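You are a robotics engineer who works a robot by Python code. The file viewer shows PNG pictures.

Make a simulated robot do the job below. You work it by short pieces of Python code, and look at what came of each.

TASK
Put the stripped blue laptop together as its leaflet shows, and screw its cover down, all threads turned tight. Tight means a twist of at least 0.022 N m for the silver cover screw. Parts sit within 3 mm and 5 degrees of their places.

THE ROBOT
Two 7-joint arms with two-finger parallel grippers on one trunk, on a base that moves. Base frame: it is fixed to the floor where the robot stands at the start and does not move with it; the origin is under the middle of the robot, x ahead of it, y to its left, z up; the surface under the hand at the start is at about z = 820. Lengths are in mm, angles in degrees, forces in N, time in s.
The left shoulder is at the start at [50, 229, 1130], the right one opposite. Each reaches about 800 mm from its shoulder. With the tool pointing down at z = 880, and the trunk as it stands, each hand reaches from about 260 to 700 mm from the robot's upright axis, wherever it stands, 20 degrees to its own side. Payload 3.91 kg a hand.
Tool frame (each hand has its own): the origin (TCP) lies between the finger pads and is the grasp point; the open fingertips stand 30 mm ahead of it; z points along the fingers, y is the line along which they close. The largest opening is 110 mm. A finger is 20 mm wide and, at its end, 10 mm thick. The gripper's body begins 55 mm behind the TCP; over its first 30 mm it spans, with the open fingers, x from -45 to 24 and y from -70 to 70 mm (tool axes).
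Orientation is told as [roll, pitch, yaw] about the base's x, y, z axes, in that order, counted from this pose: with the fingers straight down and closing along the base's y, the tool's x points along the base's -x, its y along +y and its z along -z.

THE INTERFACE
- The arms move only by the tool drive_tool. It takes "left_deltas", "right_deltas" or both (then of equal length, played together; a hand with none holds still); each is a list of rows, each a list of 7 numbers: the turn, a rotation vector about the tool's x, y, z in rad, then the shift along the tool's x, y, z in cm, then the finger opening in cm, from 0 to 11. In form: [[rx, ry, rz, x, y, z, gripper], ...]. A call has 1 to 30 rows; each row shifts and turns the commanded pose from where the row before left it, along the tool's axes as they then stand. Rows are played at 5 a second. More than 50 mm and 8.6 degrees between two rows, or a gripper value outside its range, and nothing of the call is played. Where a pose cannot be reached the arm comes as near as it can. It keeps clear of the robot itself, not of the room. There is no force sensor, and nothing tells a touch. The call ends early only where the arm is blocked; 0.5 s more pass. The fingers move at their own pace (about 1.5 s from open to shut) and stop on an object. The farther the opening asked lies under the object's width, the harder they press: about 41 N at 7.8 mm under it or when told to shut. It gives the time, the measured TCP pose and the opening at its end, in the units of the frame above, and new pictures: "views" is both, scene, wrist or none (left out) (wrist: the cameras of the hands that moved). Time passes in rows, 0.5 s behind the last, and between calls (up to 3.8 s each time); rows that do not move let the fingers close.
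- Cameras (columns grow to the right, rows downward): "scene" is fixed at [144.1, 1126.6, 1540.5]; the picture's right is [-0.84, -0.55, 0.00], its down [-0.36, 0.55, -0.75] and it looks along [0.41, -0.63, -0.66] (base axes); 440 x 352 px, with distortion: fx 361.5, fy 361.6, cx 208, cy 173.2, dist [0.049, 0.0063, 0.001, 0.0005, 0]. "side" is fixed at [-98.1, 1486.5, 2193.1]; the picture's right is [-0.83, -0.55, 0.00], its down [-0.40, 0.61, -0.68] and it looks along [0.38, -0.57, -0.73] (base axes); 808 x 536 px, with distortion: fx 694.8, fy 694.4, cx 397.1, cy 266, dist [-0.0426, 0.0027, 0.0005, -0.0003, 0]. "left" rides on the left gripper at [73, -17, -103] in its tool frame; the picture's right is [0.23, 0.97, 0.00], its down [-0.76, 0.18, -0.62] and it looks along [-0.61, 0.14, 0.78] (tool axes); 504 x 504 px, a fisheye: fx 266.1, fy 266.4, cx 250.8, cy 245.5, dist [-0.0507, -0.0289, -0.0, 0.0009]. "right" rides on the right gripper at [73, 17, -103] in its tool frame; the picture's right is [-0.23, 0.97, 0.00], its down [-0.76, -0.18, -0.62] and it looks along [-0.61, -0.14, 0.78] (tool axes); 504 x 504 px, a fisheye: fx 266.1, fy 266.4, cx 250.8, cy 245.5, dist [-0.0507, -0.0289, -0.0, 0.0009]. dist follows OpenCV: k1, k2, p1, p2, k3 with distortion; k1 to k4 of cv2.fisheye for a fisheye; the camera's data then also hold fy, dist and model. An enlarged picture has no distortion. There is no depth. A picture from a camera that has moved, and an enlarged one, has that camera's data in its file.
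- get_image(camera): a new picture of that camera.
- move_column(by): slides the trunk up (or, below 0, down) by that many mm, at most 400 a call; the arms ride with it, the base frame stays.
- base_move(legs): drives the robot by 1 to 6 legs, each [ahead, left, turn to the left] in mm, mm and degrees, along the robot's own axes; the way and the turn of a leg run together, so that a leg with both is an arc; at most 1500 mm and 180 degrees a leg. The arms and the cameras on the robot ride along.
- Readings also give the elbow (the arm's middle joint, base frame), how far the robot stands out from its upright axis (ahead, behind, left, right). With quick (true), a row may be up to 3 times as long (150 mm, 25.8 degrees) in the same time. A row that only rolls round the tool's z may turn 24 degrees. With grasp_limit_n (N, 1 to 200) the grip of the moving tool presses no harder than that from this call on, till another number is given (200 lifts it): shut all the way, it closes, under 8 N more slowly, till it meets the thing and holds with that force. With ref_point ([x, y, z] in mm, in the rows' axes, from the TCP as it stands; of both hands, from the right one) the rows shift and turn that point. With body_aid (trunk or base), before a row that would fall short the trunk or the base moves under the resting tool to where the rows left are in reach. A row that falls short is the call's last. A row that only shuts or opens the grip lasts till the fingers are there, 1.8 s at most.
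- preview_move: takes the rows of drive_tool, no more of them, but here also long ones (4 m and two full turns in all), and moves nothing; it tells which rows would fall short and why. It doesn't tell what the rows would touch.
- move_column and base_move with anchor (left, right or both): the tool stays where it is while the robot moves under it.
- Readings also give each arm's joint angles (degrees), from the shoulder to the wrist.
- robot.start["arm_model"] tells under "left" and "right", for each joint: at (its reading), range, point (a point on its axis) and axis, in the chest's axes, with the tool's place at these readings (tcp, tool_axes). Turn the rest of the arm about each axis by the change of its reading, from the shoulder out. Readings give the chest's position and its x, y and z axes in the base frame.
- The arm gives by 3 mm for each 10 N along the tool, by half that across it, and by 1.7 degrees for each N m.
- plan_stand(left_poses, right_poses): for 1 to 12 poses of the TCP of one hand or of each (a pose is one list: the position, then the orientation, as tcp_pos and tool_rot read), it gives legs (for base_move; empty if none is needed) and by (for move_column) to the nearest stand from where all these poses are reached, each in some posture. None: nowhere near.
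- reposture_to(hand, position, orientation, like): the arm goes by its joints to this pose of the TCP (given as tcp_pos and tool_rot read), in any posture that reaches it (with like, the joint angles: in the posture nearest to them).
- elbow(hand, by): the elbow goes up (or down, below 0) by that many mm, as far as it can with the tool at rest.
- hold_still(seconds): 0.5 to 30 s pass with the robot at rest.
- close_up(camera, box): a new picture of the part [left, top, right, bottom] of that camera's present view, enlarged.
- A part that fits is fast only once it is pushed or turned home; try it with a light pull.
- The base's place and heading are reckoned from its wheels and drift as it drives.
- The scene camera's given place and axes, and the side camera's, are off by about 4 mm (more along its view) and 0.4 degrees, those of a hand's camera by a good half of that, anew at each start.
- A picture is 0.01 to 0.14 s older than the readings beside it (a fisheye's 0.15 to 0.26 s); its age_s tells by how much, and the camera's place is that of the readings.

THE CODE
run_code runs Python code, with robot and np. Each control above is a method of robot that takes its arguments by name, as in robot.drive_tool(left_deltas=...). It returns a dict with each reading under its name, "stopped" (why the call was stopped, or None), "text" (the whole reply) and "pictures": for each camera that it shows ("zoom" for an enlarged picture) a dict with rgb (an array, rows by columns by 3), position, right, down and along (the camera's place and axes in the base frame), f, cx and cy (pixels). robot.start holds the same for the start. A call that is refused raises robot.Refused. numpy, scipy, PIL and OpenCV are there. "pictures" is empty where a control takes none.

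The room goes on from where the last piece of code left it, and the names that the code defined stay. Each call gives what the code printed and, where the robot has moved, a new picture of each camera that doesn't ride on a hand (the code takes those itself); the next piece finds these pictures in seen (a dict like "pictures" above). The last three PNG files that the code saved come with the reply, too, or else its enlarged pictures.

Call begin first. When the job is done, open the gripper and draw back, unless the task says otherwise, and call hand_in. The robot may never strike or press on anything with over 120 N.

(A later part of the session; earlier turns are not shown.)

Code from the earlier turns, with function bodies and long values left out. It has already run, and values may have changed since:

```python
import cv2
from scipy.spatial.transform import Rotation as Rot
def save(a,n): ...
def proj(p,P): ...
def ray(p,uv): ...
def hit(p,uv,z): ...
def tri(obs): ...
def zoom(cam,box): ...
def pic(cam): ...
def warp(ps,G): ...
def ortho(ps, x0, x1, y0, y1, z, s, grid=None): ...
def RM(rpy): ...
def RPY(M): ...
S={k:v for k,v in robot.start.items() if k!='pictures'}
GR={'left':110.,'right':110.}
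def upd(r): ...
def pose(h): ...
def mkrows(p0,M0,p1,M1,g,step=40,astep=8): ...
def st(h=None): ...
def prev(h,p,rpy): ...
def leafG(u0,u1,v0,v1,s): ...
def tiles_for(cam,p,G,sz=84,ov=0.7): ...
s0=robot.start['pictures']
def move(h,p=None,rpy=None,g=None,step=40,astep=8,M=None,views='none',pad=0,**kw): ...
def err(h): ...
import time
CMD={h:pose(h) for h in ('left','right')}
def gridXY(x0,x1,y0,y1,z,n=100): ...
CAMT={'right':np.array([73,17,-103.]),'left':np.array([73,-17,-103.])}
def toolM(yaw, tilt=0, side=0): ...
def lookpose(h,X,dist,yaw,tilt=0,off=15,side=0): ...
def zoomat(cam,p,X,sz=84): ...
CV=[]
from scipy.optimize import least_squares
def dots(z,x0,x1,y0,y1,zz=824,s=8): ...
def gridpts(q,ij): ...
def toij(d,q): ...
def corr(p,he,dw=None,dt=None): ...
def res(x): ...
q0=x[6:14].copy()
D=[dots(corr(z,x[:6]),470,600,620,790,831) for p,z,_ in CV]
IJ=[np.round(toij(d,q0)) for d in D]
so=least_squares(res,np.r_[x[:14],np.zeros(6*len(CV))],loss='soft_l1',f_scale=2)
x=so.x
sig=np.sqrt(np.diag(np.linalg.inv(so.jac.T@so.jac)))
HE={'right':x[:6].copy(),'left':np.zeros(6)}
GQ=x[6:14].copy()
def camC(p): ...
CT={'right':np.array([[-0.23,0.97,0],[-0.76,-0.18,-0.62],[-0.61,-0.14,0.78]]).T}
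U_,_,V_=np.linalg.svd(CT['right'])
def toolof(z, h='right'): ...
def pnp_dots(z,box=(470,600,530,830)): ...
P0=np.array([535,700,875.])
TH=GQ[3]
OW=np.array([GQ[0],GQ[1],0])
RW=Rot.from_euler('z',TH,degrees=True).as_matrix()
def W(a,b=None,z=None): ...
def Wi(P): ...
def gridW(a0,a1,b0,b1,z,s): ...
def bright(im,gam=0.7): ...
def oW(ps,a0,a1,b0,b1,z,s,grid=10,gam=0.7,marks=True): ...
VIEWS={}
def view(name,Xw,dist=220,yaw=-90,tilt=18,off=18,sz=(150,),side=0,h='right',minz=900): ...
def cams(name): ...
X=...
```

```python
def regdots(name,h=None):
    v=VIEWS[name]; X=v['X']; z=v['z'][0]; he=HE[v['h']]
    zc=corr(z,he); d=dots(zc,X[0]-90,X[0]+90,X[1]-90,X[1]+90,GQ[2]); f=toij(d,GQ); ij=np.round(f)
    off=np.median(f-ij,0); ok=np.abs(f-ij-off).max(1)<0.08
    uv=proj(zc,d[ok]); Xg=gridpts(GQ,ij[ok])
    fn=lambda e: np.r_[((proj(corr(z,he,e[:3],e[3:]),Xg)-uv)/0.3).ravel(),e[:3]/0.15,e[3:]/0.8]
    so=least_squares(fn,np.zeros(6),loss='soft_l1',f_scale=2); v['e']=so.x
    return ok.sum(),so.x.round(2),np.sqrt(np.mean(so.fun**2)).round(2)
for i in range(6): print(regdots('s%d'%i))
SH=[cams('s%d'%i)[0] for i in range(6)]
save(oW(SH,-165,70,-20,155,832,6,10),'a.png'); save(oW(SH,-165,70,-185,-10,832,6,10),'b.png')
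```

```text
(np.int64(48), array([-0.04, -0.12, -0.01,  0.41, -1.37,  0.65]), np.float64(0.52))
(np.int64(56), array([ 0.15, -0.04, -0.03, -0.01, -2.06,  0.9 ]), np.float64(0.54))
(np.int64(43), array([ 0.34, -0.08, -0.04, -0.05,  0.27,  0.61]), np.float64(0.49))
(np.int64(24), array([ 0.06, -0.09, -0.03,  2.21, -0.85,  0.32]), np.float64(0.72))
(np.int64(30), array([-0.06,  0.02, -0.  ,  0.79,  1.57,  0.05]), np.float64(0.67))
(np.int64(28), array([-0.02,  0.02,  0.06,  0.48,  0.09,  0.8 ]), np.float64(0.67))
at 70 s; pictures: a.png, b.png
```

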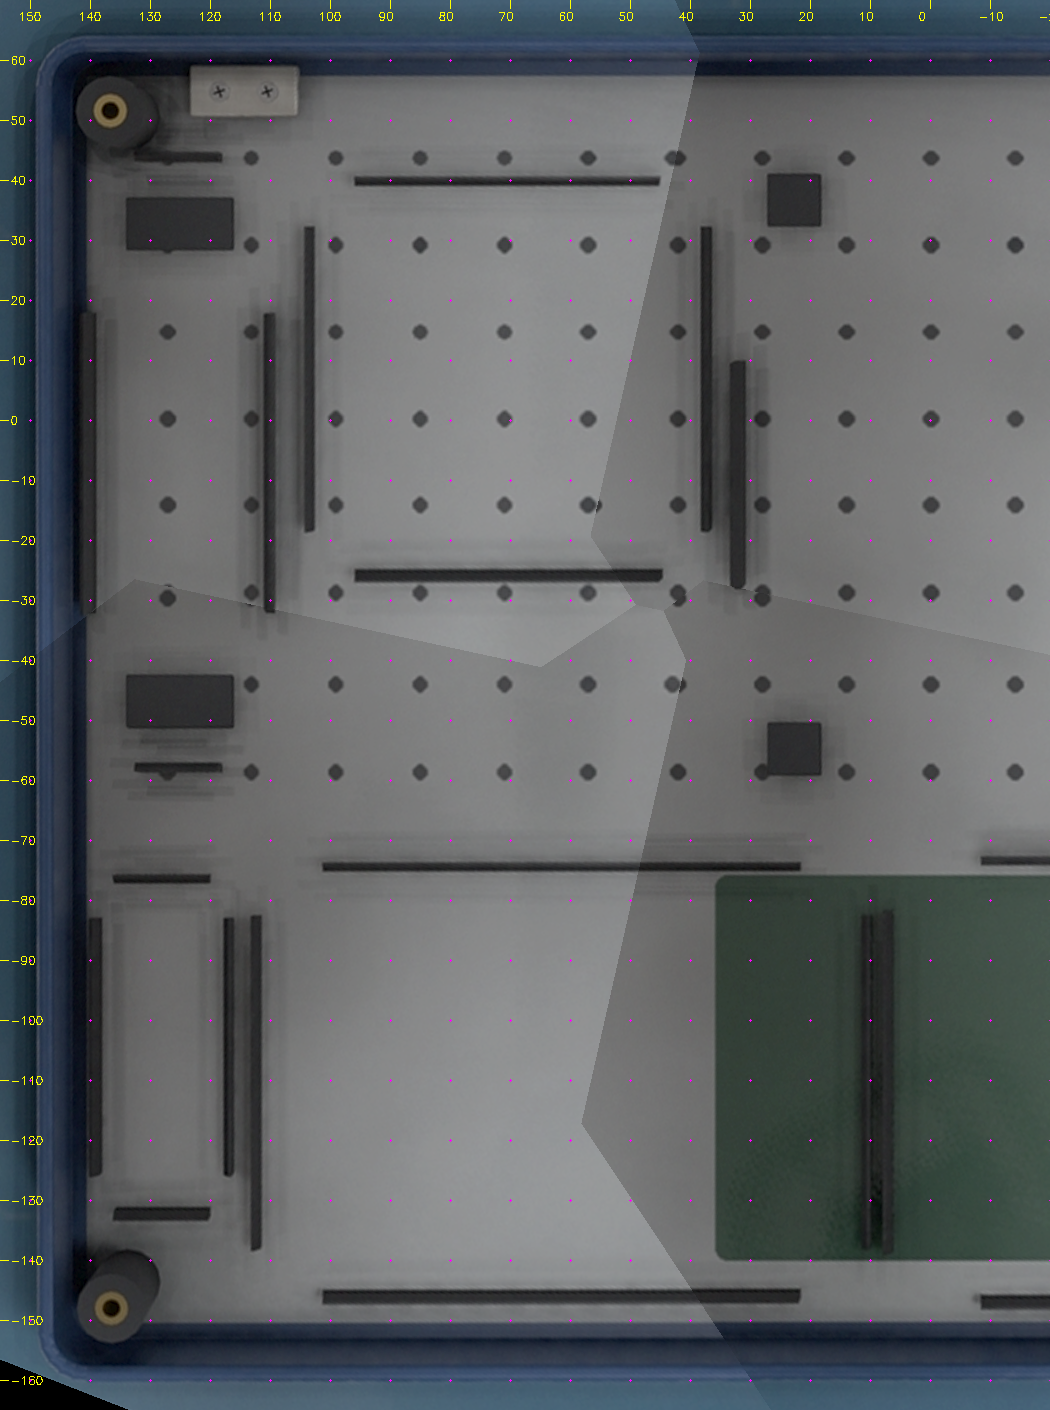

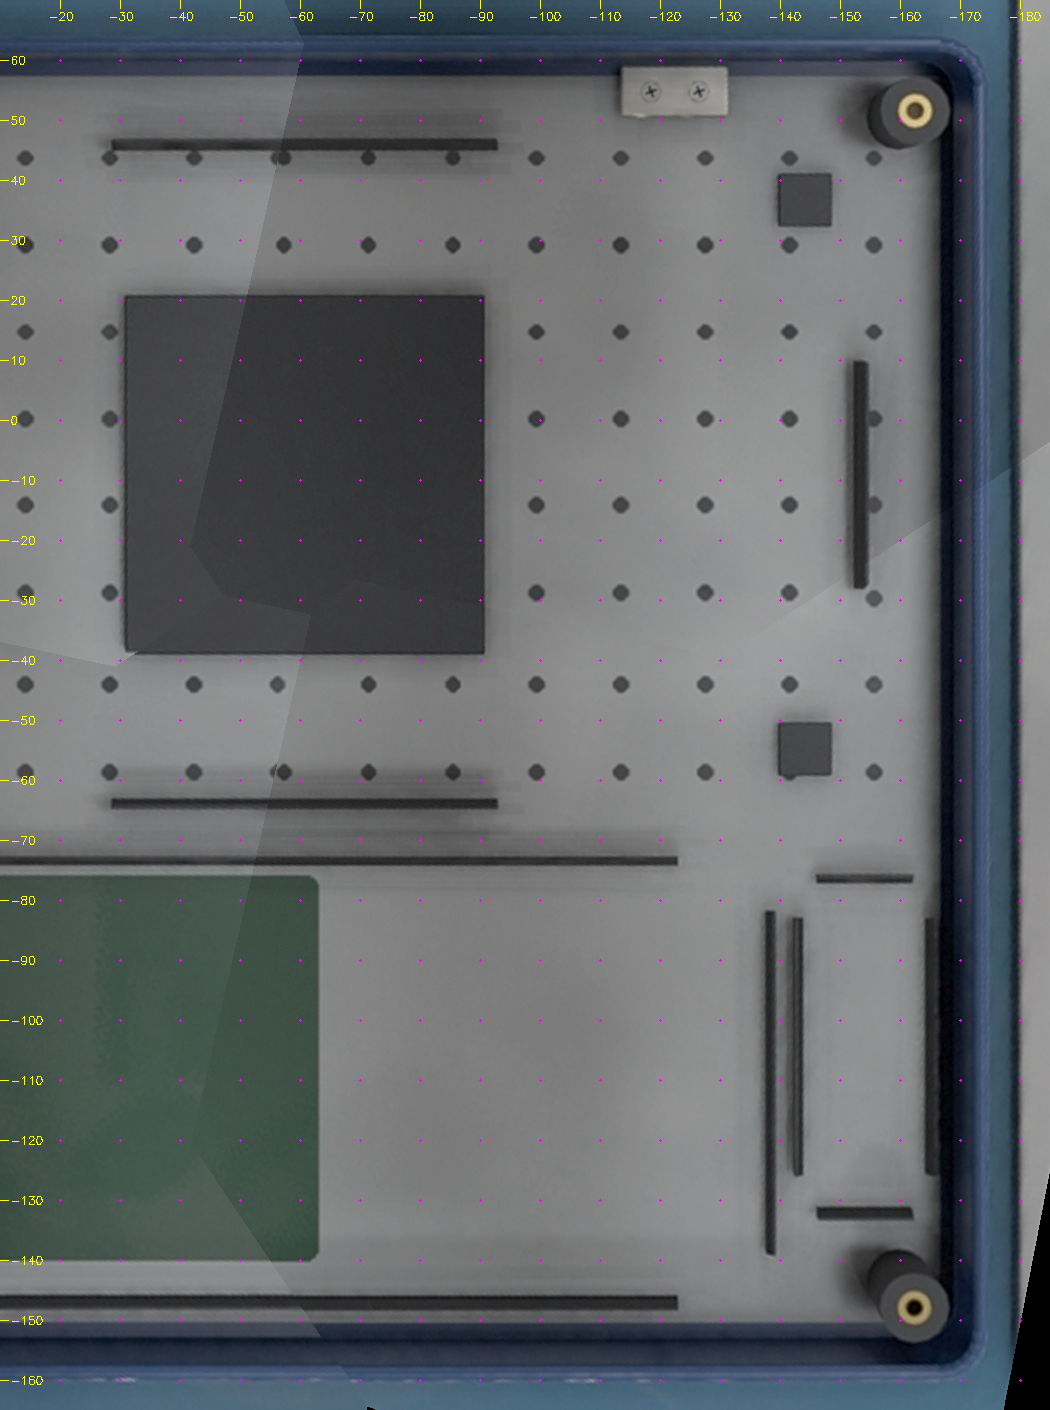

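```python
top,e=tri([(s0['side'],(450.5,171.5)),(s0['scene'],(256.3,86.5))]);print(top,Wi(top),e)
move('right',W(-40,-150,1000))
for i,(a,b) in enumerate([(40,-290),(-90,-260),(-90,-400),(60,-430),(-90,-550),(60,-570)]):
    view('m%d'%i,[a,b,835],dist=230 if b>-410 and i!=2 else 320,sz=(170 if b>-410 and i!=2 else 140,)); print(S['right_tcp_pos'],S['right_joint angles'])
save(oW([cams('m%d'%i)[0] for i in range(6) if 'm%d'%i in VIEWS],-175,160,-670,-170,836,3,20),'a.png')
```

```text
[591.221 173.916 986.244] [  15.011 -530.384  986.244] [2.23, 2.23]
[602.0, 379.8, 943.8] [87.2, 68.6, -99.5, 100.8, -76.8, 69.6, -63.6]
[471.1, 399.8, 943.5] [83.9, 86.3, -99.6, 130.6, -86.5, 66.4, -50.5]
[487.9, 259.6, 1034.6] [90.1, 98.4, -86.3, 112.7, -70.9, 89.4, -76.8]
[638.3, 240.8, 1035.7] [90.3, 71.0, -88.0, 76.3, -72.4, 91.1, -85.8]
[496.5, 110.7, 1032.1] [88.5, 96.4, -85.6, 82.2, -72.7, 97.7, -104.2]
[648.9, 101.2, 1029.3] [89.5, 61.0, -84.6, 33.3, -78.3, 101.3, -117.6]
at 81 s; pictures: scene, side, a.png
```

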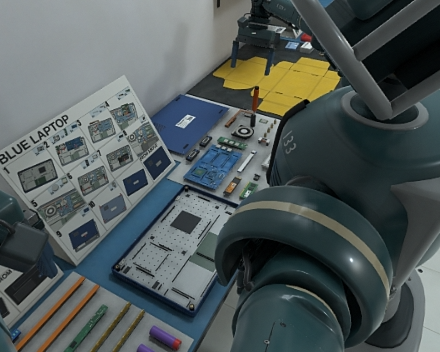

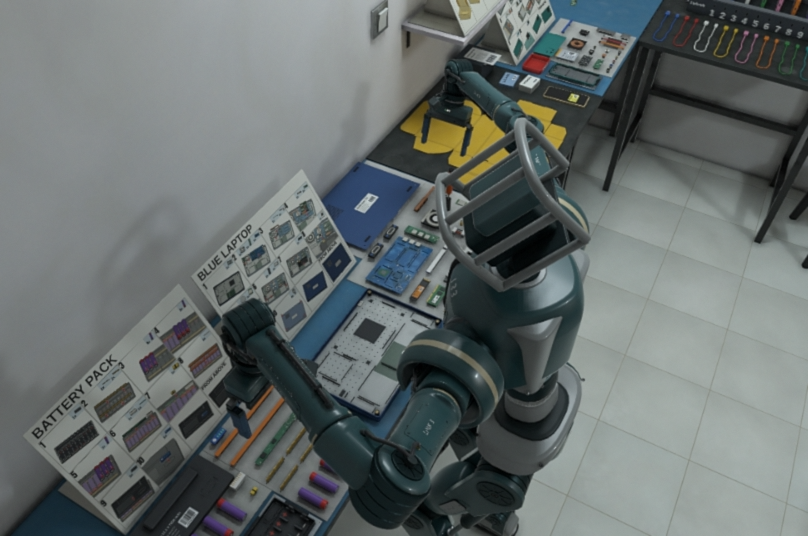

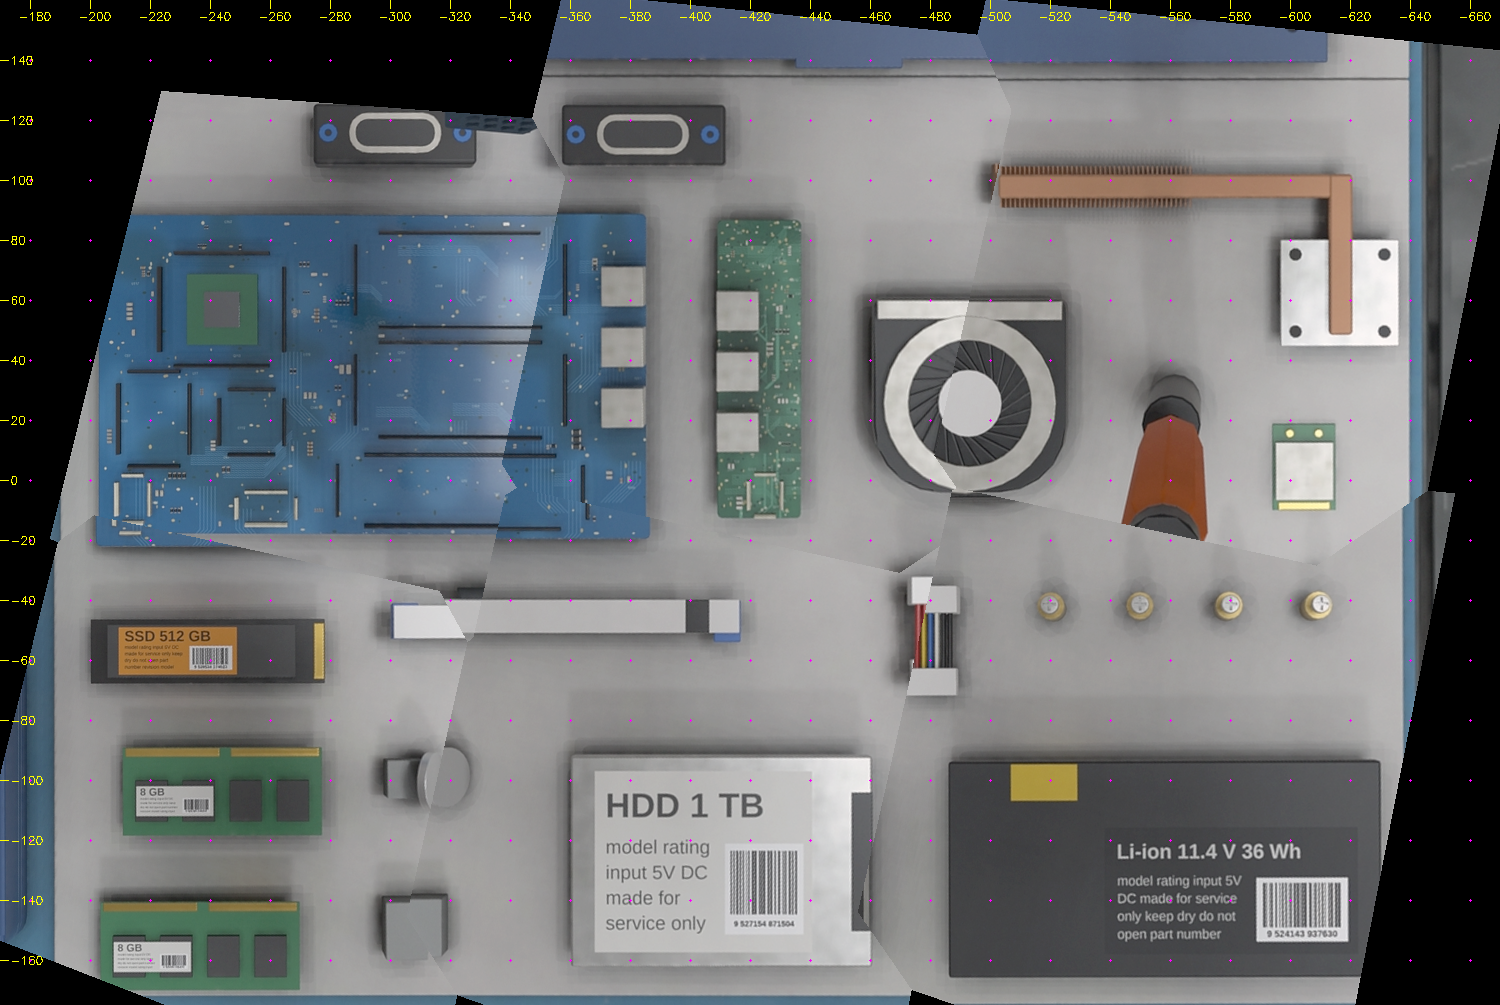

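```python
move('right',W(-100,-380,1040),M=toolM(-90+TH,10))
view('c0',[-122,-312,832],dist=200,sz=(100,))
view('c1',[-122,-312,832],dist=200,yaw=-90,tilt=-25,off=22,sz=(100,))
view('c2',[-122,-312,832],dist=220,yaw=0,tilt=-30,off=25,sz=(100,200))
st('right')
ims=[bright(cams(k)[0]['rgb']) for k in ('c0','c1','c2') if k in VIEWS]
save(np.hstack(ims),'a.png'); save(bright(cams('c2')[1]['rgb']),'b.png')
```

```text
c2 right hand would fall short: row 2, 3, 4, 5, 6 (row 2: joint 4 at its end (1 is at the shoulder); short by 15.0 mm and 17.0 degrees; the last pose is in reach with the trunk moved by -350.0 mm; with body_aid the robot looks for a place from which the rows are 
right [438.7, 417.4, 907.6] [0.4, -25.1, -86.1] open 109.9 J [77.8, 55.6, -104.5, 138.8, -116.0, 104.4, -5.3] elb [408.1, 207.1, 1143.2]
t 87.1 base [152.2, 668.5, 2.6] chest [150.6, 669.2, 1185.5] out [347.0, 295.0, 558.0, 538.0]
Traceback (most recent call last):
  File "code19", line 8, in <module>
    save(np.hstack(ims),'a.png'); save(bright(cams('c2')[1]['rgb']),'b.png')
                                              ~~~~^^^^^^
  File "code16", line 32, in cams
    v=VIEWS[name]; return [corr(z,HE[v['h']],v['e'][:3],v['e'][3:]) for z in v['z']]
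      ~~~~~^^^^^^
KeyError: 'c2'
at 87 s; pictures: scene, side, a.png
```

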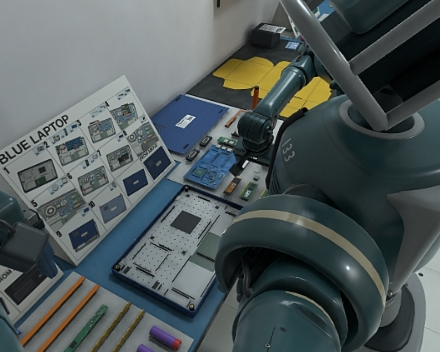

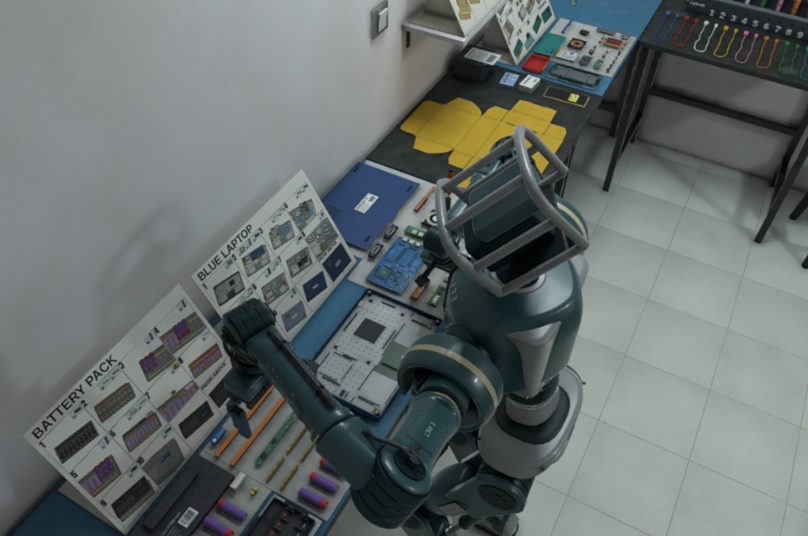

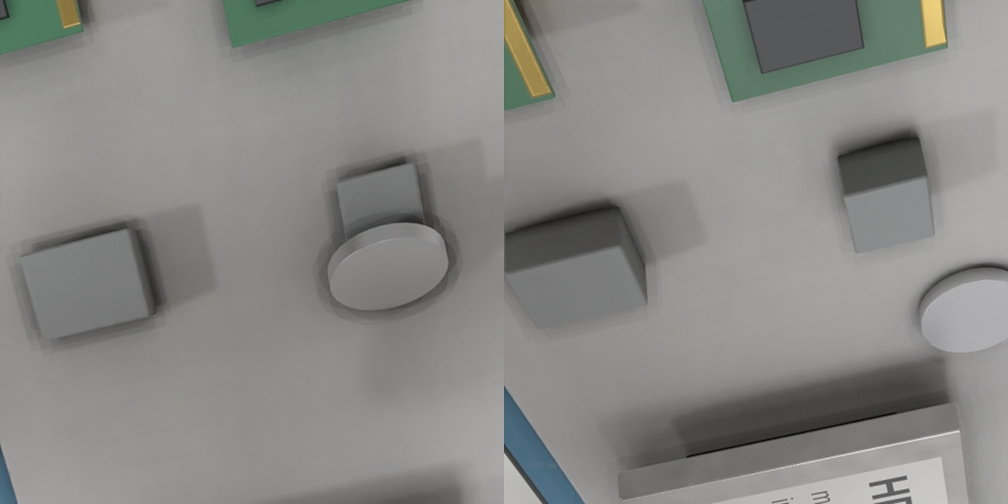

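```python
move('right',W(-100,-300,980))
view('o0',[20,-260,835],dist=230,yaw=-90,tilt=-20,off=20,sz=(170,))
view('o1',[-90,-260,835],dist=230,yaw=-90,tilt=-20,off=20,sz=(170,))
view('o2',[-90,-400,835],dist=250,yaw=-90,tilt=-20,off=20,sz=(160,))
view('o3',[60,-380,835],dist=250,yaw=-90,tilt=-20,off=20,sz=(160,))
view('o4',[50,-540,835],dist=330,yaw=-90,tilt=-25,off=20,sz=(130,)); st('right')
view('o5',[-70,-550,835],dist=330,yaw=-90,tilt=-25,off=20,sz=(130,)); st('right')
ims=[bright(cams('o%d'%k)[0]['rgb']) for k in range(6)]
save(np.vstack([np.hstack(ims[:3]),np.hstack(ims[3:])]),'a.png')
```

```text
right [628.7, 290.2, 1006.2] [0.2, -24.8, -85.6] open 109.9 J [92.6, 61.9, -96.5, 101.1, -109.5, 100.7, -53.6] elb [388.5, 184.0, 1200.1]
t 95.2 base [152.2, 668.5, 2.6] chest [150.6, 667.9, 1195.3] out [531.0, 295.0, 562.0, 557.0]
right [510.2, 272.9, 1005.2] [0.3, -24.8, -85.6] open 109.9 J [91.4, 81.8, -95.3, 127.5, -110.4, 103.8, -47.6] elb [288.4, 140.4, 1197.0]
t 96.4 base [152.2, 668.5, 2.6] chest [150.9, 668.1, 1195.3] out [411.0, 295.0, 562.0, 596.0]
at 96 s; pictures: scene, side, a.png
```

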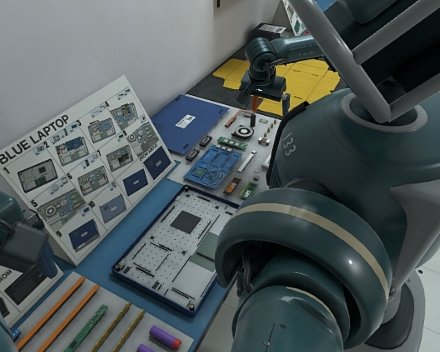

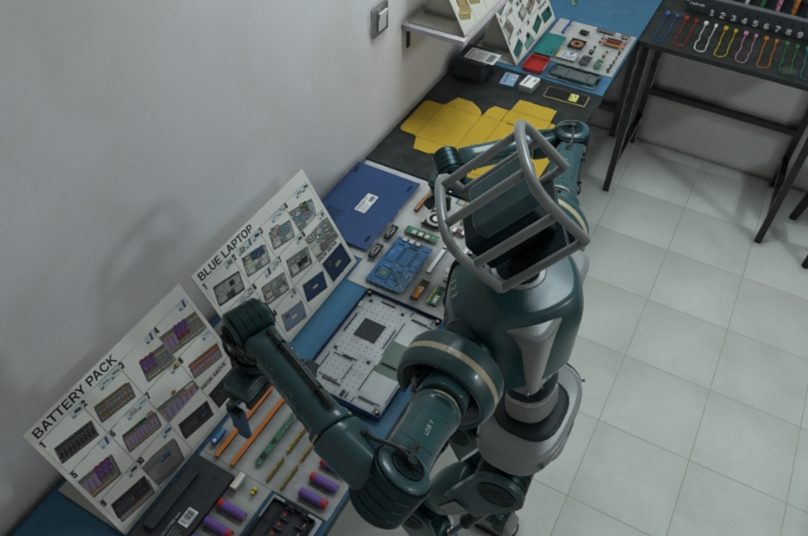

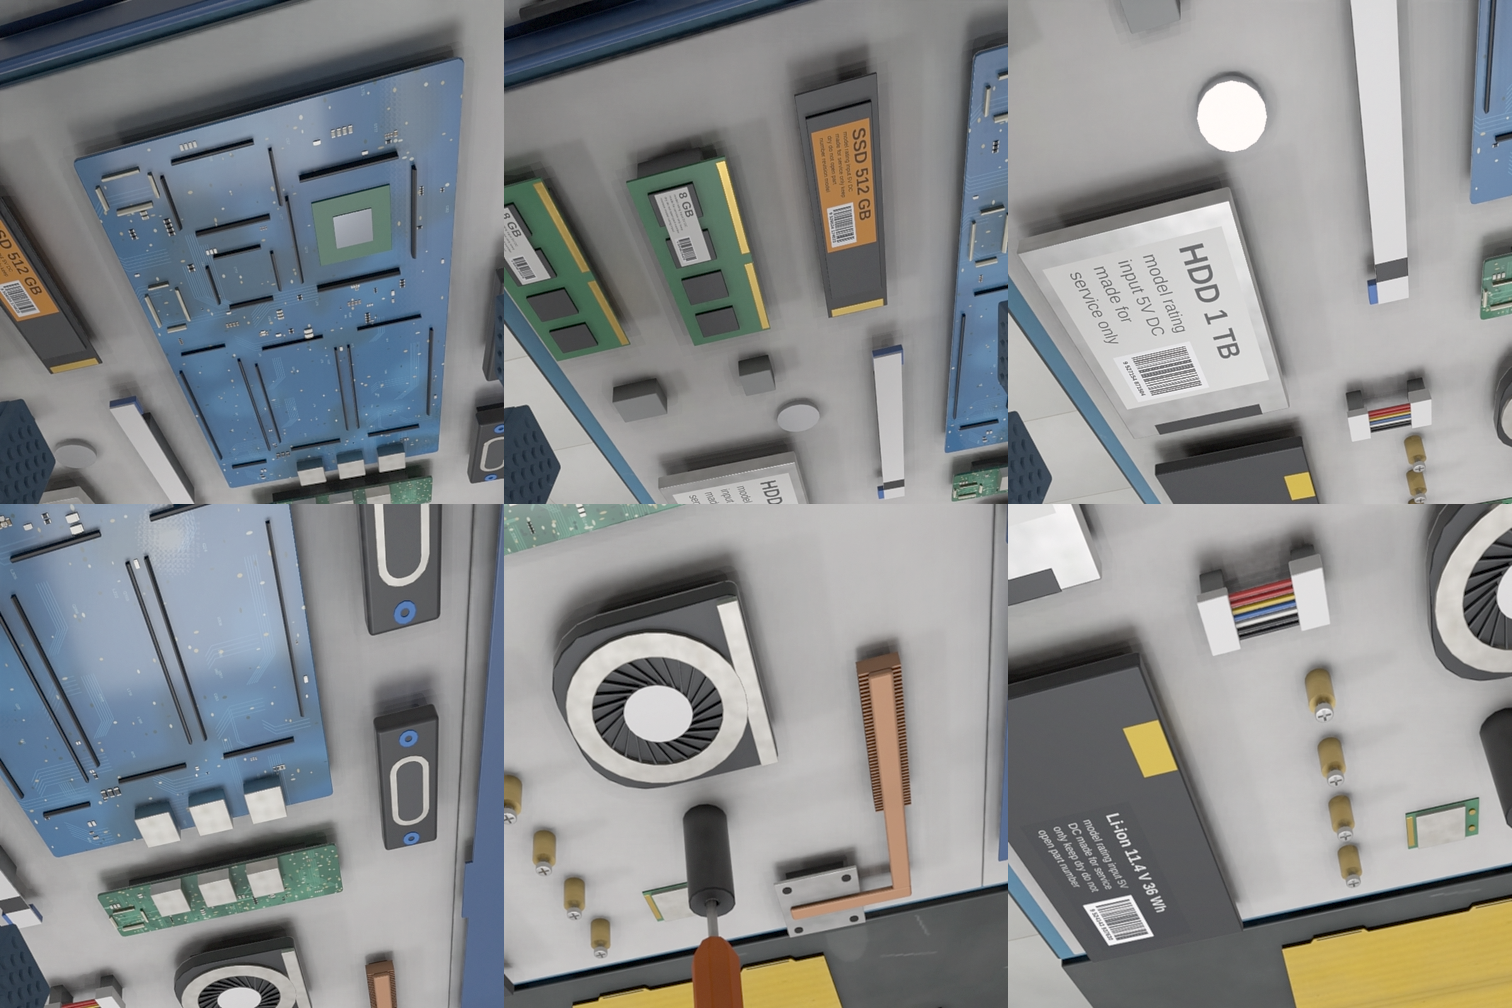

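```python
def gray(im): return im.astype(np.float32)@np.array([0.3,0.5,0.2],np.float32)
def patch(c,Xw,half,s):
    n=int(round(half*s)); t=-np.arange(-n,n+1)/s
    G=W(np.stack([np.repeat((Xw[0]+t)[:,None],2*n+1,1),np.repeat((Xw[1]+t)[None],2*n+1,0),np.full((2*n+1,2*n+1),float(Xw[2]))],-1))
    uv=proj(c,G).astype(np.float32);h,w=c['rgb'].shape[:2]
    if 'g' not in c: c['g']=np.sqrt(gray(c['rgb']))
    ok=(uv[...,0]>=0)&(uv[...,0]<=w-1)&(uv[...,1]>=0)&(uv[...,1]<=h-1)
    return cv2.remap(c['g'],uv[...,0],uv[...,1],cv2.INTER_LINEAR,borderMode=cv2.BORDER_REPLICATE),ok
def match(tm,c,Xw,half,search,s,thr=0.85,uniq=0.04):
    im,ok=patch(c,Xw,half+search,s)
    if ok.mean()<0.3: return None
    r=cv2.matchTemplate(im,tm,cv2.TM_CCOEFF_NORMED); i,j=np.unravel_index(r.argmax(),r.shape); n=tm.shape[0]
    if r[i,j]<thr or i in(0,r.shape[0]-1) or j in(0,r.shape[1]-1) or not ok[i:i+n,j:j+n].all(): return None
    r2=r.copy(); k=int(1.2*s); r2[max(0,i-k):i+k+1,max(0,j-k):j+k+1]=-1
    if r2.max()>r[i,j]-uniq: return None
    di=0.5*(r[i-1,j]-r[i+1,j])/(r[i-1,j]-2*r[i,j]+r[i+1,j]-1e-9); dj=0.5*(r[i,j-1]-r[i,j+1])/(r[i,j-1]-2*r[i,j]+r[i,j+1]-1e-9)
    m=(r.shape[0]-1)/2
    return np.array([Xw[0]-(i+di-m)/s,Xw[1]-(j+dj-m)/s,Xw[2]]),r[i,j]
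def feats(c,Xc,z,half=90,s=4,n=250,md=4,q=0.004):
    im,ok=patch(c,[Xc[0],Xc[1],z],half,s); ok=cv2.erode(ok.astype(np.uint8),np.ones((8*s,8*s),np.uint8),borderValue=0)
    f=cv2.goodFeaturesToTrack(im,n,q,md*s,mask=ok,blockSize=int(2*s)+1)
    return np.array([[Xc[0]+half-v/s,Xc[1]+half-u/s,z] for u,v in f[:,0]])
t0=time.time()
names=['m%d'%i for i in range(6)]+['o%d'%i for i in range(6)]+['c0']
CC={k:cams(k)[0] for k in names}; TRK=[]
for k in names[:6]:
    F=feats(CC[k],Wi(VIEWS[k]['X']),838)
    for X in F:
        tm,ok=patch(CC[k],X,3.5,4); ob={k:proj(CC[k],W(X))}
        for k2 in names:
            if k2==k: continue
            m=match(tm,CC[k2],X,3.5,13 if k2[0]=='o' else 8,4)
            if m: ob[k2]=proj(CC[k2],W(m[0]))
        if len(ob)>1: TRK.append(ob)
print(len(TRK),{k:sum(k in t for t in TRK) for k in names},time.time()-t0)
def rays(c,uv):
    d=((uv[:,:1]-c['cx'])/c['f'])*c['right']+((uv[:,1:]-c['cy'])/c['f'])*c['down']+c['along']; return d/np.linalg.norm(d,axis=1,keepdims=True)
def BA(names,TRK,iters=(3,1,0.4),fixed=()):
    ti=np.array([i for i,t in enumerate(TRK) for k in t]); vi=np.array([names.index(k) for t in TRK for k in t]); uv=np.array([t[k] for t in TRK for k in t])
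    w=np.ones(len(ti)); e=np.concatenate([VIEWS[k]['e'] for k in names]); e0=np.concatenate([VIEWS[k]['e']*(k in fixed) for k in names])
    sg=np.concatenate([[0.002]*3+[0.01]*3 if k in fixed else [0.13]*3+[0.8]*3 for k in names])
    def core(e,w):
        Dd=np.zeros((len(ti),3));Pp=Dd.copy()
        for n,k in enumerate(names):
            c=corr(VIEWS[k]['z'][0],HE[VIEWS[k]['h']],e[6*n:6*n+3],e[6*n+3:6*n+6]); m=vi==n; Dd[m]=rays(c,uv[m]);Pp[m]=c['position']
        Mx=(np.eye(3)-Dd[:,:,None]*Dd[:,None,:]); A=np.zeros((len(TRK),3,3));b=np.zeros((len(TRK),3))
        np.add.at(A,ti,Mx*w[:,None,None]);np.add.at(b,ti,np.einsum('nij,nj->ni',Mx,Pp)*w[:,None])
        X=np.linalg.solve(A+1e-9*np.eye(3),b[...,None])[...,0]; r=np.einsum('nij,nj->ni',Mx,X[ti]-Pp); r*=230/np.linalg.norm(X[ti]-Pp,axis=1)[:,None]
        return X,r
    for sc in list(iters)+[0.2,0.15,0.1,0.1]:
        X,r=core(e,w); w=1/(1+(np.linalg.norm(r,axis=1)/sc)**2)**2+1e-6
        e=least_squares(lambda e:np.r_[(core(e,w)[1]*np.sqrt(w)[:,None]).ravel()/0.1,(e-e0)/sg],e,max_nfev=4).x
    X,r=core(e,w)
    for n,k in enumerate(names): VIEWS[k]['e']=e[6*n:6*n+6]
    mx=np.zeros(len(TRK)); np.maximum.at(mx,ti,np.linalg.norm(r,axis=1))
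    return Wi(X),mx
XM,mx=BA(names,TRK); print(np.percentile(mx,[25,50,75,90]),time.time()-t0)
for k in names: print(k,VIEWS[k]['e'].round(2))
good=np.array([m<0.15 and any(k[0]=='o' for k in t) for m,t in zip(mx,TRK)])
im=oW([cams('m%d'%i)[0] for i in range(6)],-175,160,-650,-180,838,3.3,20,marks=False); done=[]
for X in XM[good]:
    if any(abs(X[0]-d[0])<4 and abs(X[1]-d[1])<11 for d in done): continue
    done.append(X); u,v=int((-180-X[1])*3.3),int((160-X[0])*3.3); cv2.circle(im,(u,v),2,(255,0,0),-1); cv2.putText(im,'%.1f'%(X[2]-800),(u+2,v-2),0,0.42,(255,0,120) if im[min(v,im.shape[0]-1),min(u+8,im.shape[1]-1)].mean()>150 else (255,255,0),1)
save(im,'a.png')
```

```text
479 {'m0': 127, 'm1': 79, 'm2': 124, 'm3': 173, 'm4': 80, 'm5': 33, 'o0': 128, 'o1': 78, 'o2': 92, 'o3': 137, 'o4': 42, 'o5': 77, 'c0': 3} 9.03056263923645
[0.006 0.018 0.072 0.251] 11.693183660507202
m0 [ 0.01  0.05  0.09 -1.02 -0.72  0.04]
m1 [-0.11 -0.12 -0.1   0.33 -0.93  1.17]
m2 [ 0.05  0.1  -0.03 -0.73  0.56 -0.14]
m3 [ 0.01  0.04  0.06 -0.98 -0.54 -1.8 ]
m4 [-0.05 -0.13 -0.11  0.94 -0.48  0.74]
m5 [ 0.03  0.07 -0.07 -0.38  0.21  0.62]
o0 [-0.14  0.14  0.    0.11 -0.76 -0.76]
o1 [-0.   -0.12  0.09  0.53  1.6   1.15]
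o2 [-0.    0.11  0.01 -0.7   0.27  0.12]
o3 [ 0.12 -0.09 -0.04  0.64  1.1  -0.35]
o4 [ 0.06  0.04  0.03 -0.43  0.78 -0.01]
o5 [-0.01 -0.23  0.13  2.12 -0.86 -0.87]
c0 [-0.02  0.04  0.   -0.43 -0.22  0.08]
at 96 s; pictures: a.png
```

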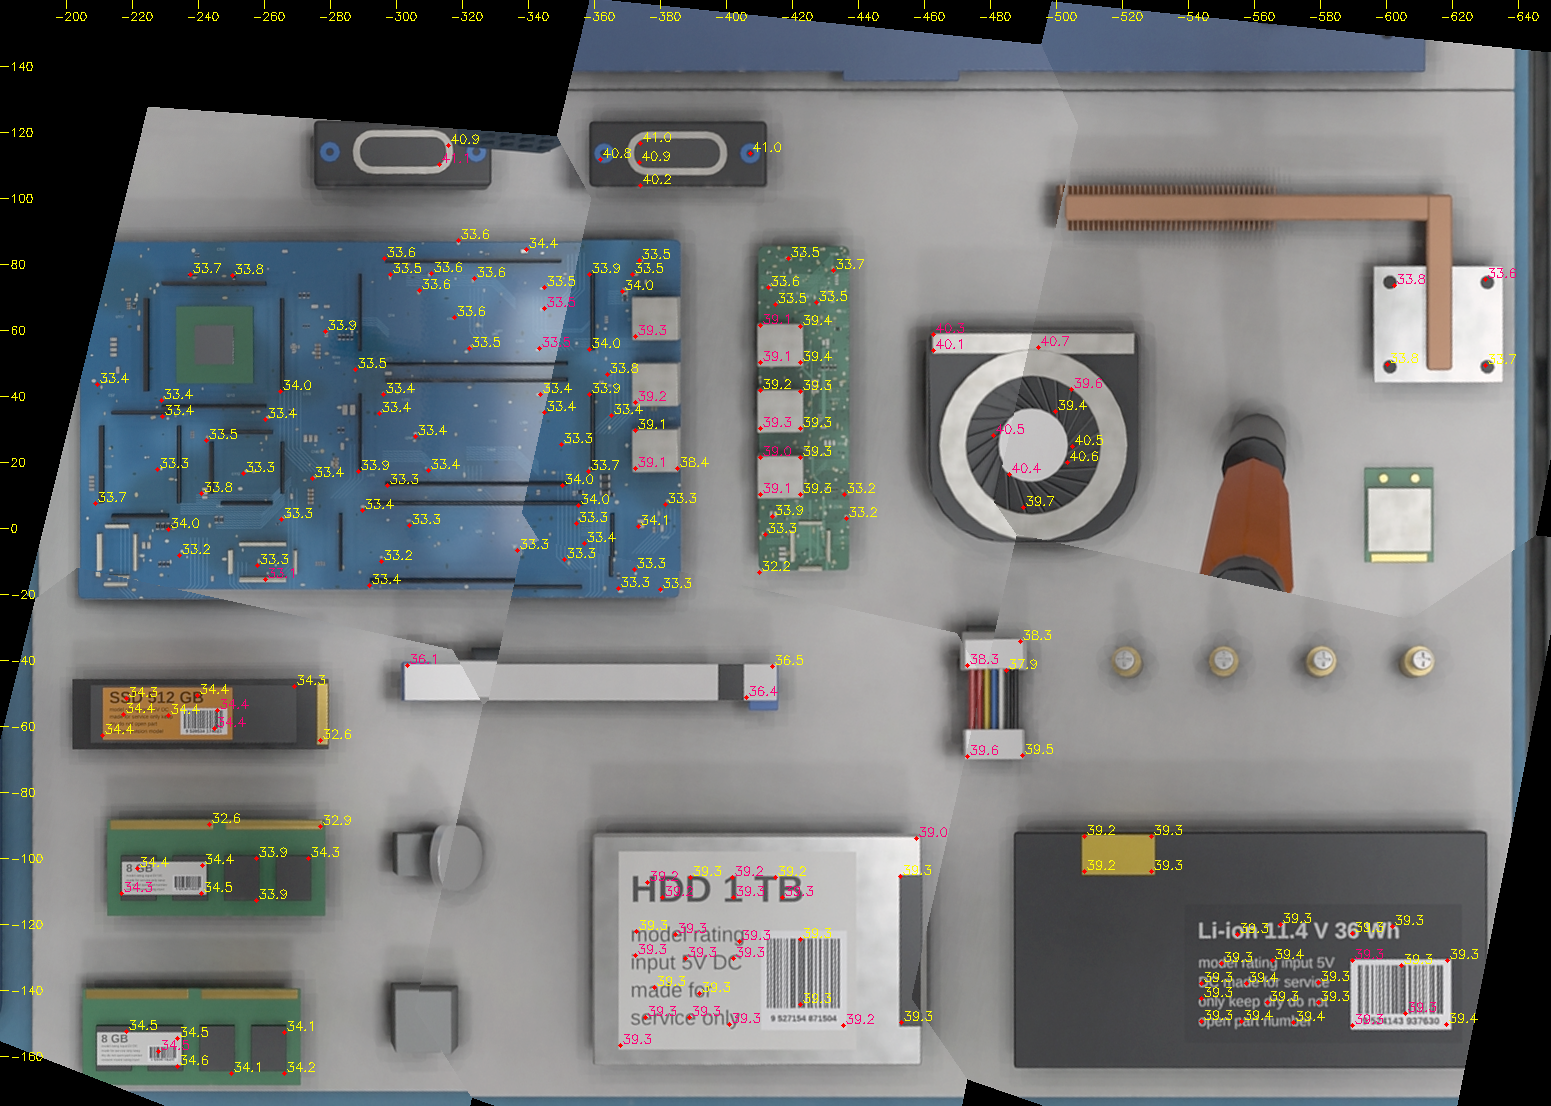

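```python
move('right',W(-60,-250,1000),M=toolM(-90+TH,0))
for yaw,tilt,P in [(-90,-55,W(-45,260,990)),(-90,-70,W(-45,260,990)),(90,55,W(-45,260,990)),(-60,-55,W(-145,230,990))]:
    M=toolM(yaw+TH,tilt)
    print(yaw,tilt,robot.preview_move(left_deltas=mkrows(*CMD['left'],P,M,110,80,16))['text'][:300])
st()
```

```text
-90 -55 every row is in reach
-90 -70 every row is in reach
90 55 every row is in reach
-60 -55 left hand would fall short: row 3, 4, 5 (row 3: joint 4 at its end (1 is at the shoulder); short by 31.0 mm and 8.0 degrees; the last pose is in reach with the trunk moved by 50.0 mm; with body_aid the robot looks for a place from which the rows are in reach)
left [413.1, 1091.1, 1224.6] [0.0, -0.2, 2.7] open 110.2 J [25.3, 122.0, -3.1, 114.7, 126.9, -98.5, 19.4] elb [128.2, 1160.0, 1357.2]
right [496.8, 450.7, 1000.0] [0.0, -0.1, -85.9] open 109.9 J [88.2, 65.1, -90.6, 131.9, -92.2, 88.9, -24.6] elb [371.9, 177.0, 1196.6]
t 97.9 base [152.2, 668.5, 2.6] chest [151.1, 668.5, 1200.8] out [405.0, 295.0, 563.0, 560.0]
at 98 s; pictures: scene, side
```

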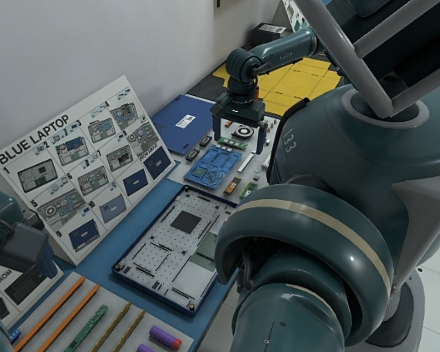

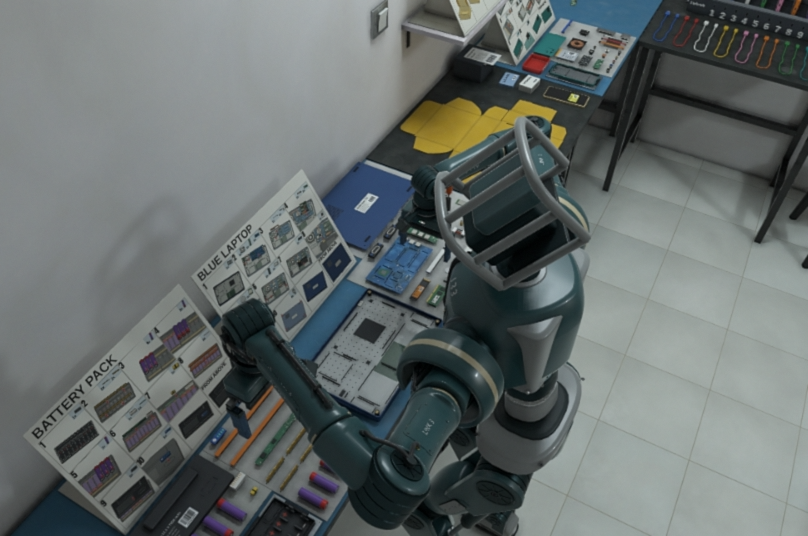

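```python
move('left',W(-45,270,1000),M=toolM(-90+TH,-65),pad=2); st('left')
move('right',W(-30,80,940),M=toolM(-90+TH,0),pad=2)
def planeview(c,O,ex,ey,u0,u1,v0,v1,s,grid=10):
    us=u0+np.arange(int((u1-u0)*s))/s; vs=v0+np.arange(int((v1-v0)*s))/s
    im=bright(warp(c if isinstance(c,list) else [c],O+us[None,:,None]*ex+vs[:,None,None]*ey),0.55)
    for u in np.arange(np.ceil(u0/grid)*grid,u1,grid):
        cv2.putText(im,'%d'%u,(int((u-u0)*s)-8,12),0,0.36,(255,255,0),1)
        for v in np.arange(np.ceil(v0/grid)*grid,v1,grid): cv2.drawMarker(im,(int(round((u-u0)*s)),int(round((v-v0)*s))),(255,0,255),cv2.MARKER_CROSS,3,1)
    for v in np.arange(np.ceil(v0/grid)*grid,v1,grid): cv2.putText(im,'%d'%v,(0,int((v-v0)*s)+4),0,0.36,(255,255,0),1)
    return im
pl=pic('left'); tp,tM=pose('right')
z1=zoomat('left',pl,tp+[0,0,10],150); A=planeview(z1,tp,tM[:,1],tM[:,2],-85,85,-65,40,5)
move('right',g=20,pad=5); pl=pic('left'); tp,tM=pose('right'); print(S['right_opening'])
z2=zoomat('left',pl,tp+[0,0,10],100); B=planeview(z2,tp,tM[:,1],tM[:,2],-85,85,-65,40,5)
save(np.vstack([A,B]),'a.png')
move('right',M=toolM(-180+TH,0),pad=2); pl=pic('left'); tp,tM=pose('right')
z3=zoomat('left',pl,tp+[0,0,80],260); save(np.hstack([planeview(z3,tp,tM[:,0],tM[:,2],-80,120,-230,40,3,20)[:810],np.vstack([bright(pl['rgb']),np.zeros((306,504,3),np.uint8)])]),'b.png')
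```

```text
left [473.0, 966.8, 997.8] [0.0, -65.0, -85.8] open 110.2 J [59.1, 91.3, -81.2, 111.1, 154.4, -61.3, -101.1] elb [187.6, 1206.2, 1188.9]
t 101.4 base [152.2, 668.5, 2.6] chest [151.6, 667.3, 1193.9] out [405.0, 295.0, 596.0, 560.0]
20.7
at 109 s; pictures: scene, side, a.png, b.png
```

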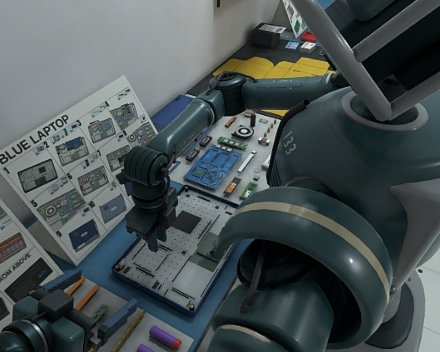

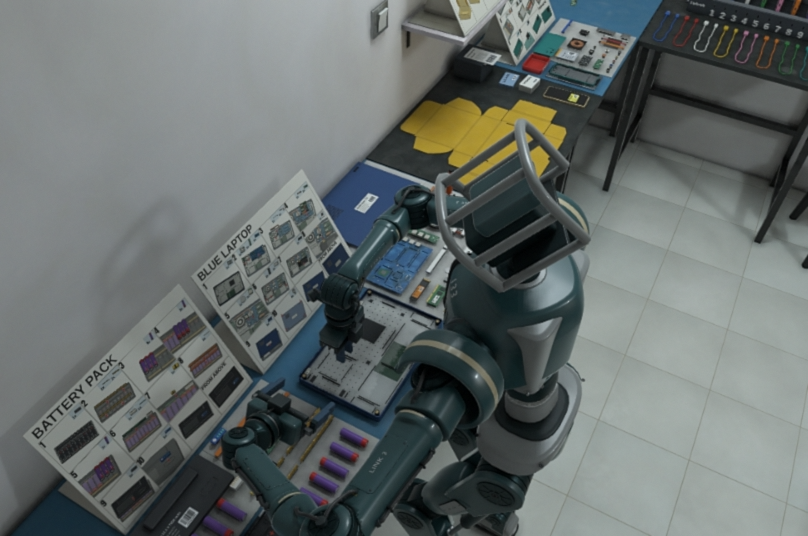

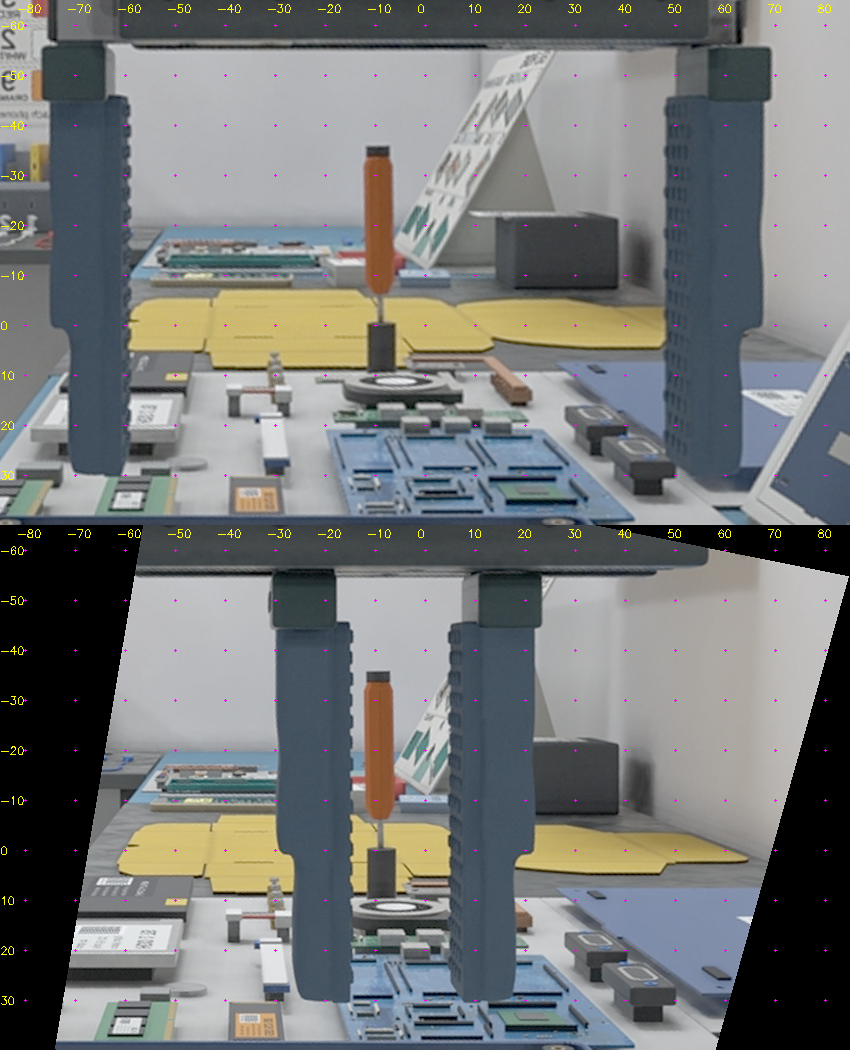

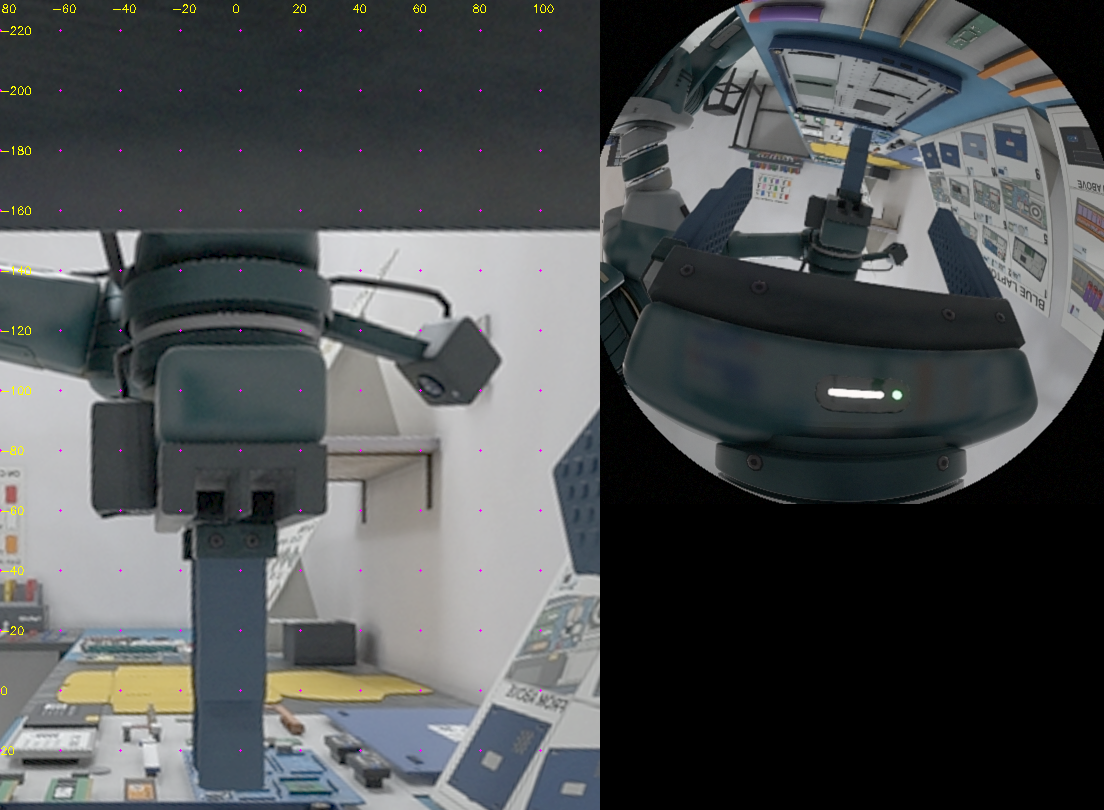

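```python
move('right',W(-30,0,960),M=toolM(-90+TH,0),g=110,pad=2)
for i,(a,b,tilt,off) in enumerate([(15,85,48,12),(-85,85,48,12),(-85,-10,-20,20),(15,-10,-20,20),(15,-115,-20,20),(-85,-115,-20,20)]):
    view('t%d'%i,[a,b,830],dist=250,tilt=tilt,off=off,sz=(165,),minz=885)
    print(S['right_tcp_pos'],regdots('t%d'%i))
names2=['s%d'%i for i in range(6)]+['t%d'%i for i in range(6)]
def tracks(refs,names,z,search=6,half=3.5,n=250,thr=0.85):
    CC={k:cams(k)[0] for k in names}; T=[]
    for k in refs:
        for X in feats(CC[k],Wi(VIEWS[k]['X']),z,n=n):
            tm,ok=patch(CC[k],X,half,4); ob={k:proj(CC[k],W(X))}
            for k2 in names:
                if k2==k: continue
                m=match(tm,CC[k2],X,half,search,4,thr)
                if m: ob[k2]=proj(CC[k2],W(m[0]))
            if len(ob)>1: T.append(ob)
    return T
TRK2=tracks(names2[:6],names2,832,search=6)
XS,mx2=BA(names2,TRK2,iters=(1,0.4),fixed=('s1',)); print(len(TRK2),np.percentile(mx2,[25,50,75,90]))
for k in names2: print(k,VIEWS[k]['e'].round(2))
good2=np.array([m<0.25 and any(k[0]=='t' for k in t) for m,t in zip(mx2,TRK2)])
def showz(cs,Xs,a0,a1,b0,b1,z,s):
    im=oW(cs,a0,a1,b0,b1,z,s,20,marks=False); done=[]
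    for X in Xs:
        if any(abs(X[0]-d[0])<12/s and abs(X[1]-d[1])<34/s for d in done) or not(a0<X[0]<a1 and b0<X[1]<b1): continue
        done.append(X); u,v=int((b1-X[1])*s),int((a1-X[0])*s); cv2.circle(im,(u,v),2,(255,0,0),-1); cv2.putText(im,'%.1f'%(X[2]-800),(u+2,v-2),0,0.42,(255,0,120) if im[min(v,im.shape[0]-1),min(u+8,im.shape[1]-1)].mean()>150 else (255,255,0),1)
    return im
save(showz([cams('s%d'%i)[0] for i in range(6)],XS[good2],-165,70,-180,155,832,4.3),'a.png')
ims=[bright(cams('t%d'%k)[0]['rgb']) for k in range(6)]
save(np.vstack([np.hstack(ims[:3]),np.hstack(ims[3:])]),'b.png')
```

```text
[551.3, 671.1, 908.8] (np.int64(51), array([ 0.18,  0.05, -0.06, -0.29, -0.62, -0.37]), np.float64(0.4))
[451.7, 663.1, 910.6] (np.int64(31), array([ 0.14, -0.05, -0.14,  2.28, -0.05, -0.07]), np.float64(0.59))
[455.0, 742.2, 949.1] (np.int64(36), array([-0.04, -0.07, -0.09,  0.96, -1.  , -0.58]), np.float64(0.58))
[553.6, 750.9, 949.0] (np.int64(47), array([ 0.01,  0.2 , -0.11,  0.79,  0.31,  1.35]), np.float64(0.49))
[560.2, 646.7, 947.3] (np.int64(42), array([ 0.12, -0.1 ,  0.13,  0.52,  0.2 , -0.15]), np.float64(0.47))
[461.8, 636.7, 950.4] (np.int64(26), array([-0.04, -0.27,  0.09,  0.55,  2.13,  0.31]), np.float64(0.7))
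455 [0.013 0.028 0.162 0.321]
s0 [-0.04 -0.02 -0.01  0.73 -0.78  0.45]
s1 [ 0.15 -0.04 -0.03 -0.01 -2.06  0.9 ]
s2 [ 0.06 -0.05 -0.03  0.08  0.86  0.48]
s3 [-0.1  -0.08 -0.06  1.63 -0.81  0.25]
s4 [-0.04  0.01  0.01  0.06  1.42  0.15]
s5 [-0.05  0.03  0.07 -0.2   0.77  0.64]
t0 [ 0.02  0.03 -0.03 -0.33 -0.39 -0.29]
t1 [-0.04 -0.08 -0.15  1.44  0.15  0.13]
t2 [ 0.11 -0.04 -0.08  0.23 -0.11 -0.06]
t3 [ 0.01  0.21 -0.12  0.84  1.4   1.06]
t4 [ 0.16 -0.07  0.09  0.68  0.44 -0.39]
t5 [ 0.01 -0.22  0.07  0.02  2.46  0.31]
at 121 s; pictures: scene, side, a.png, b.png
```

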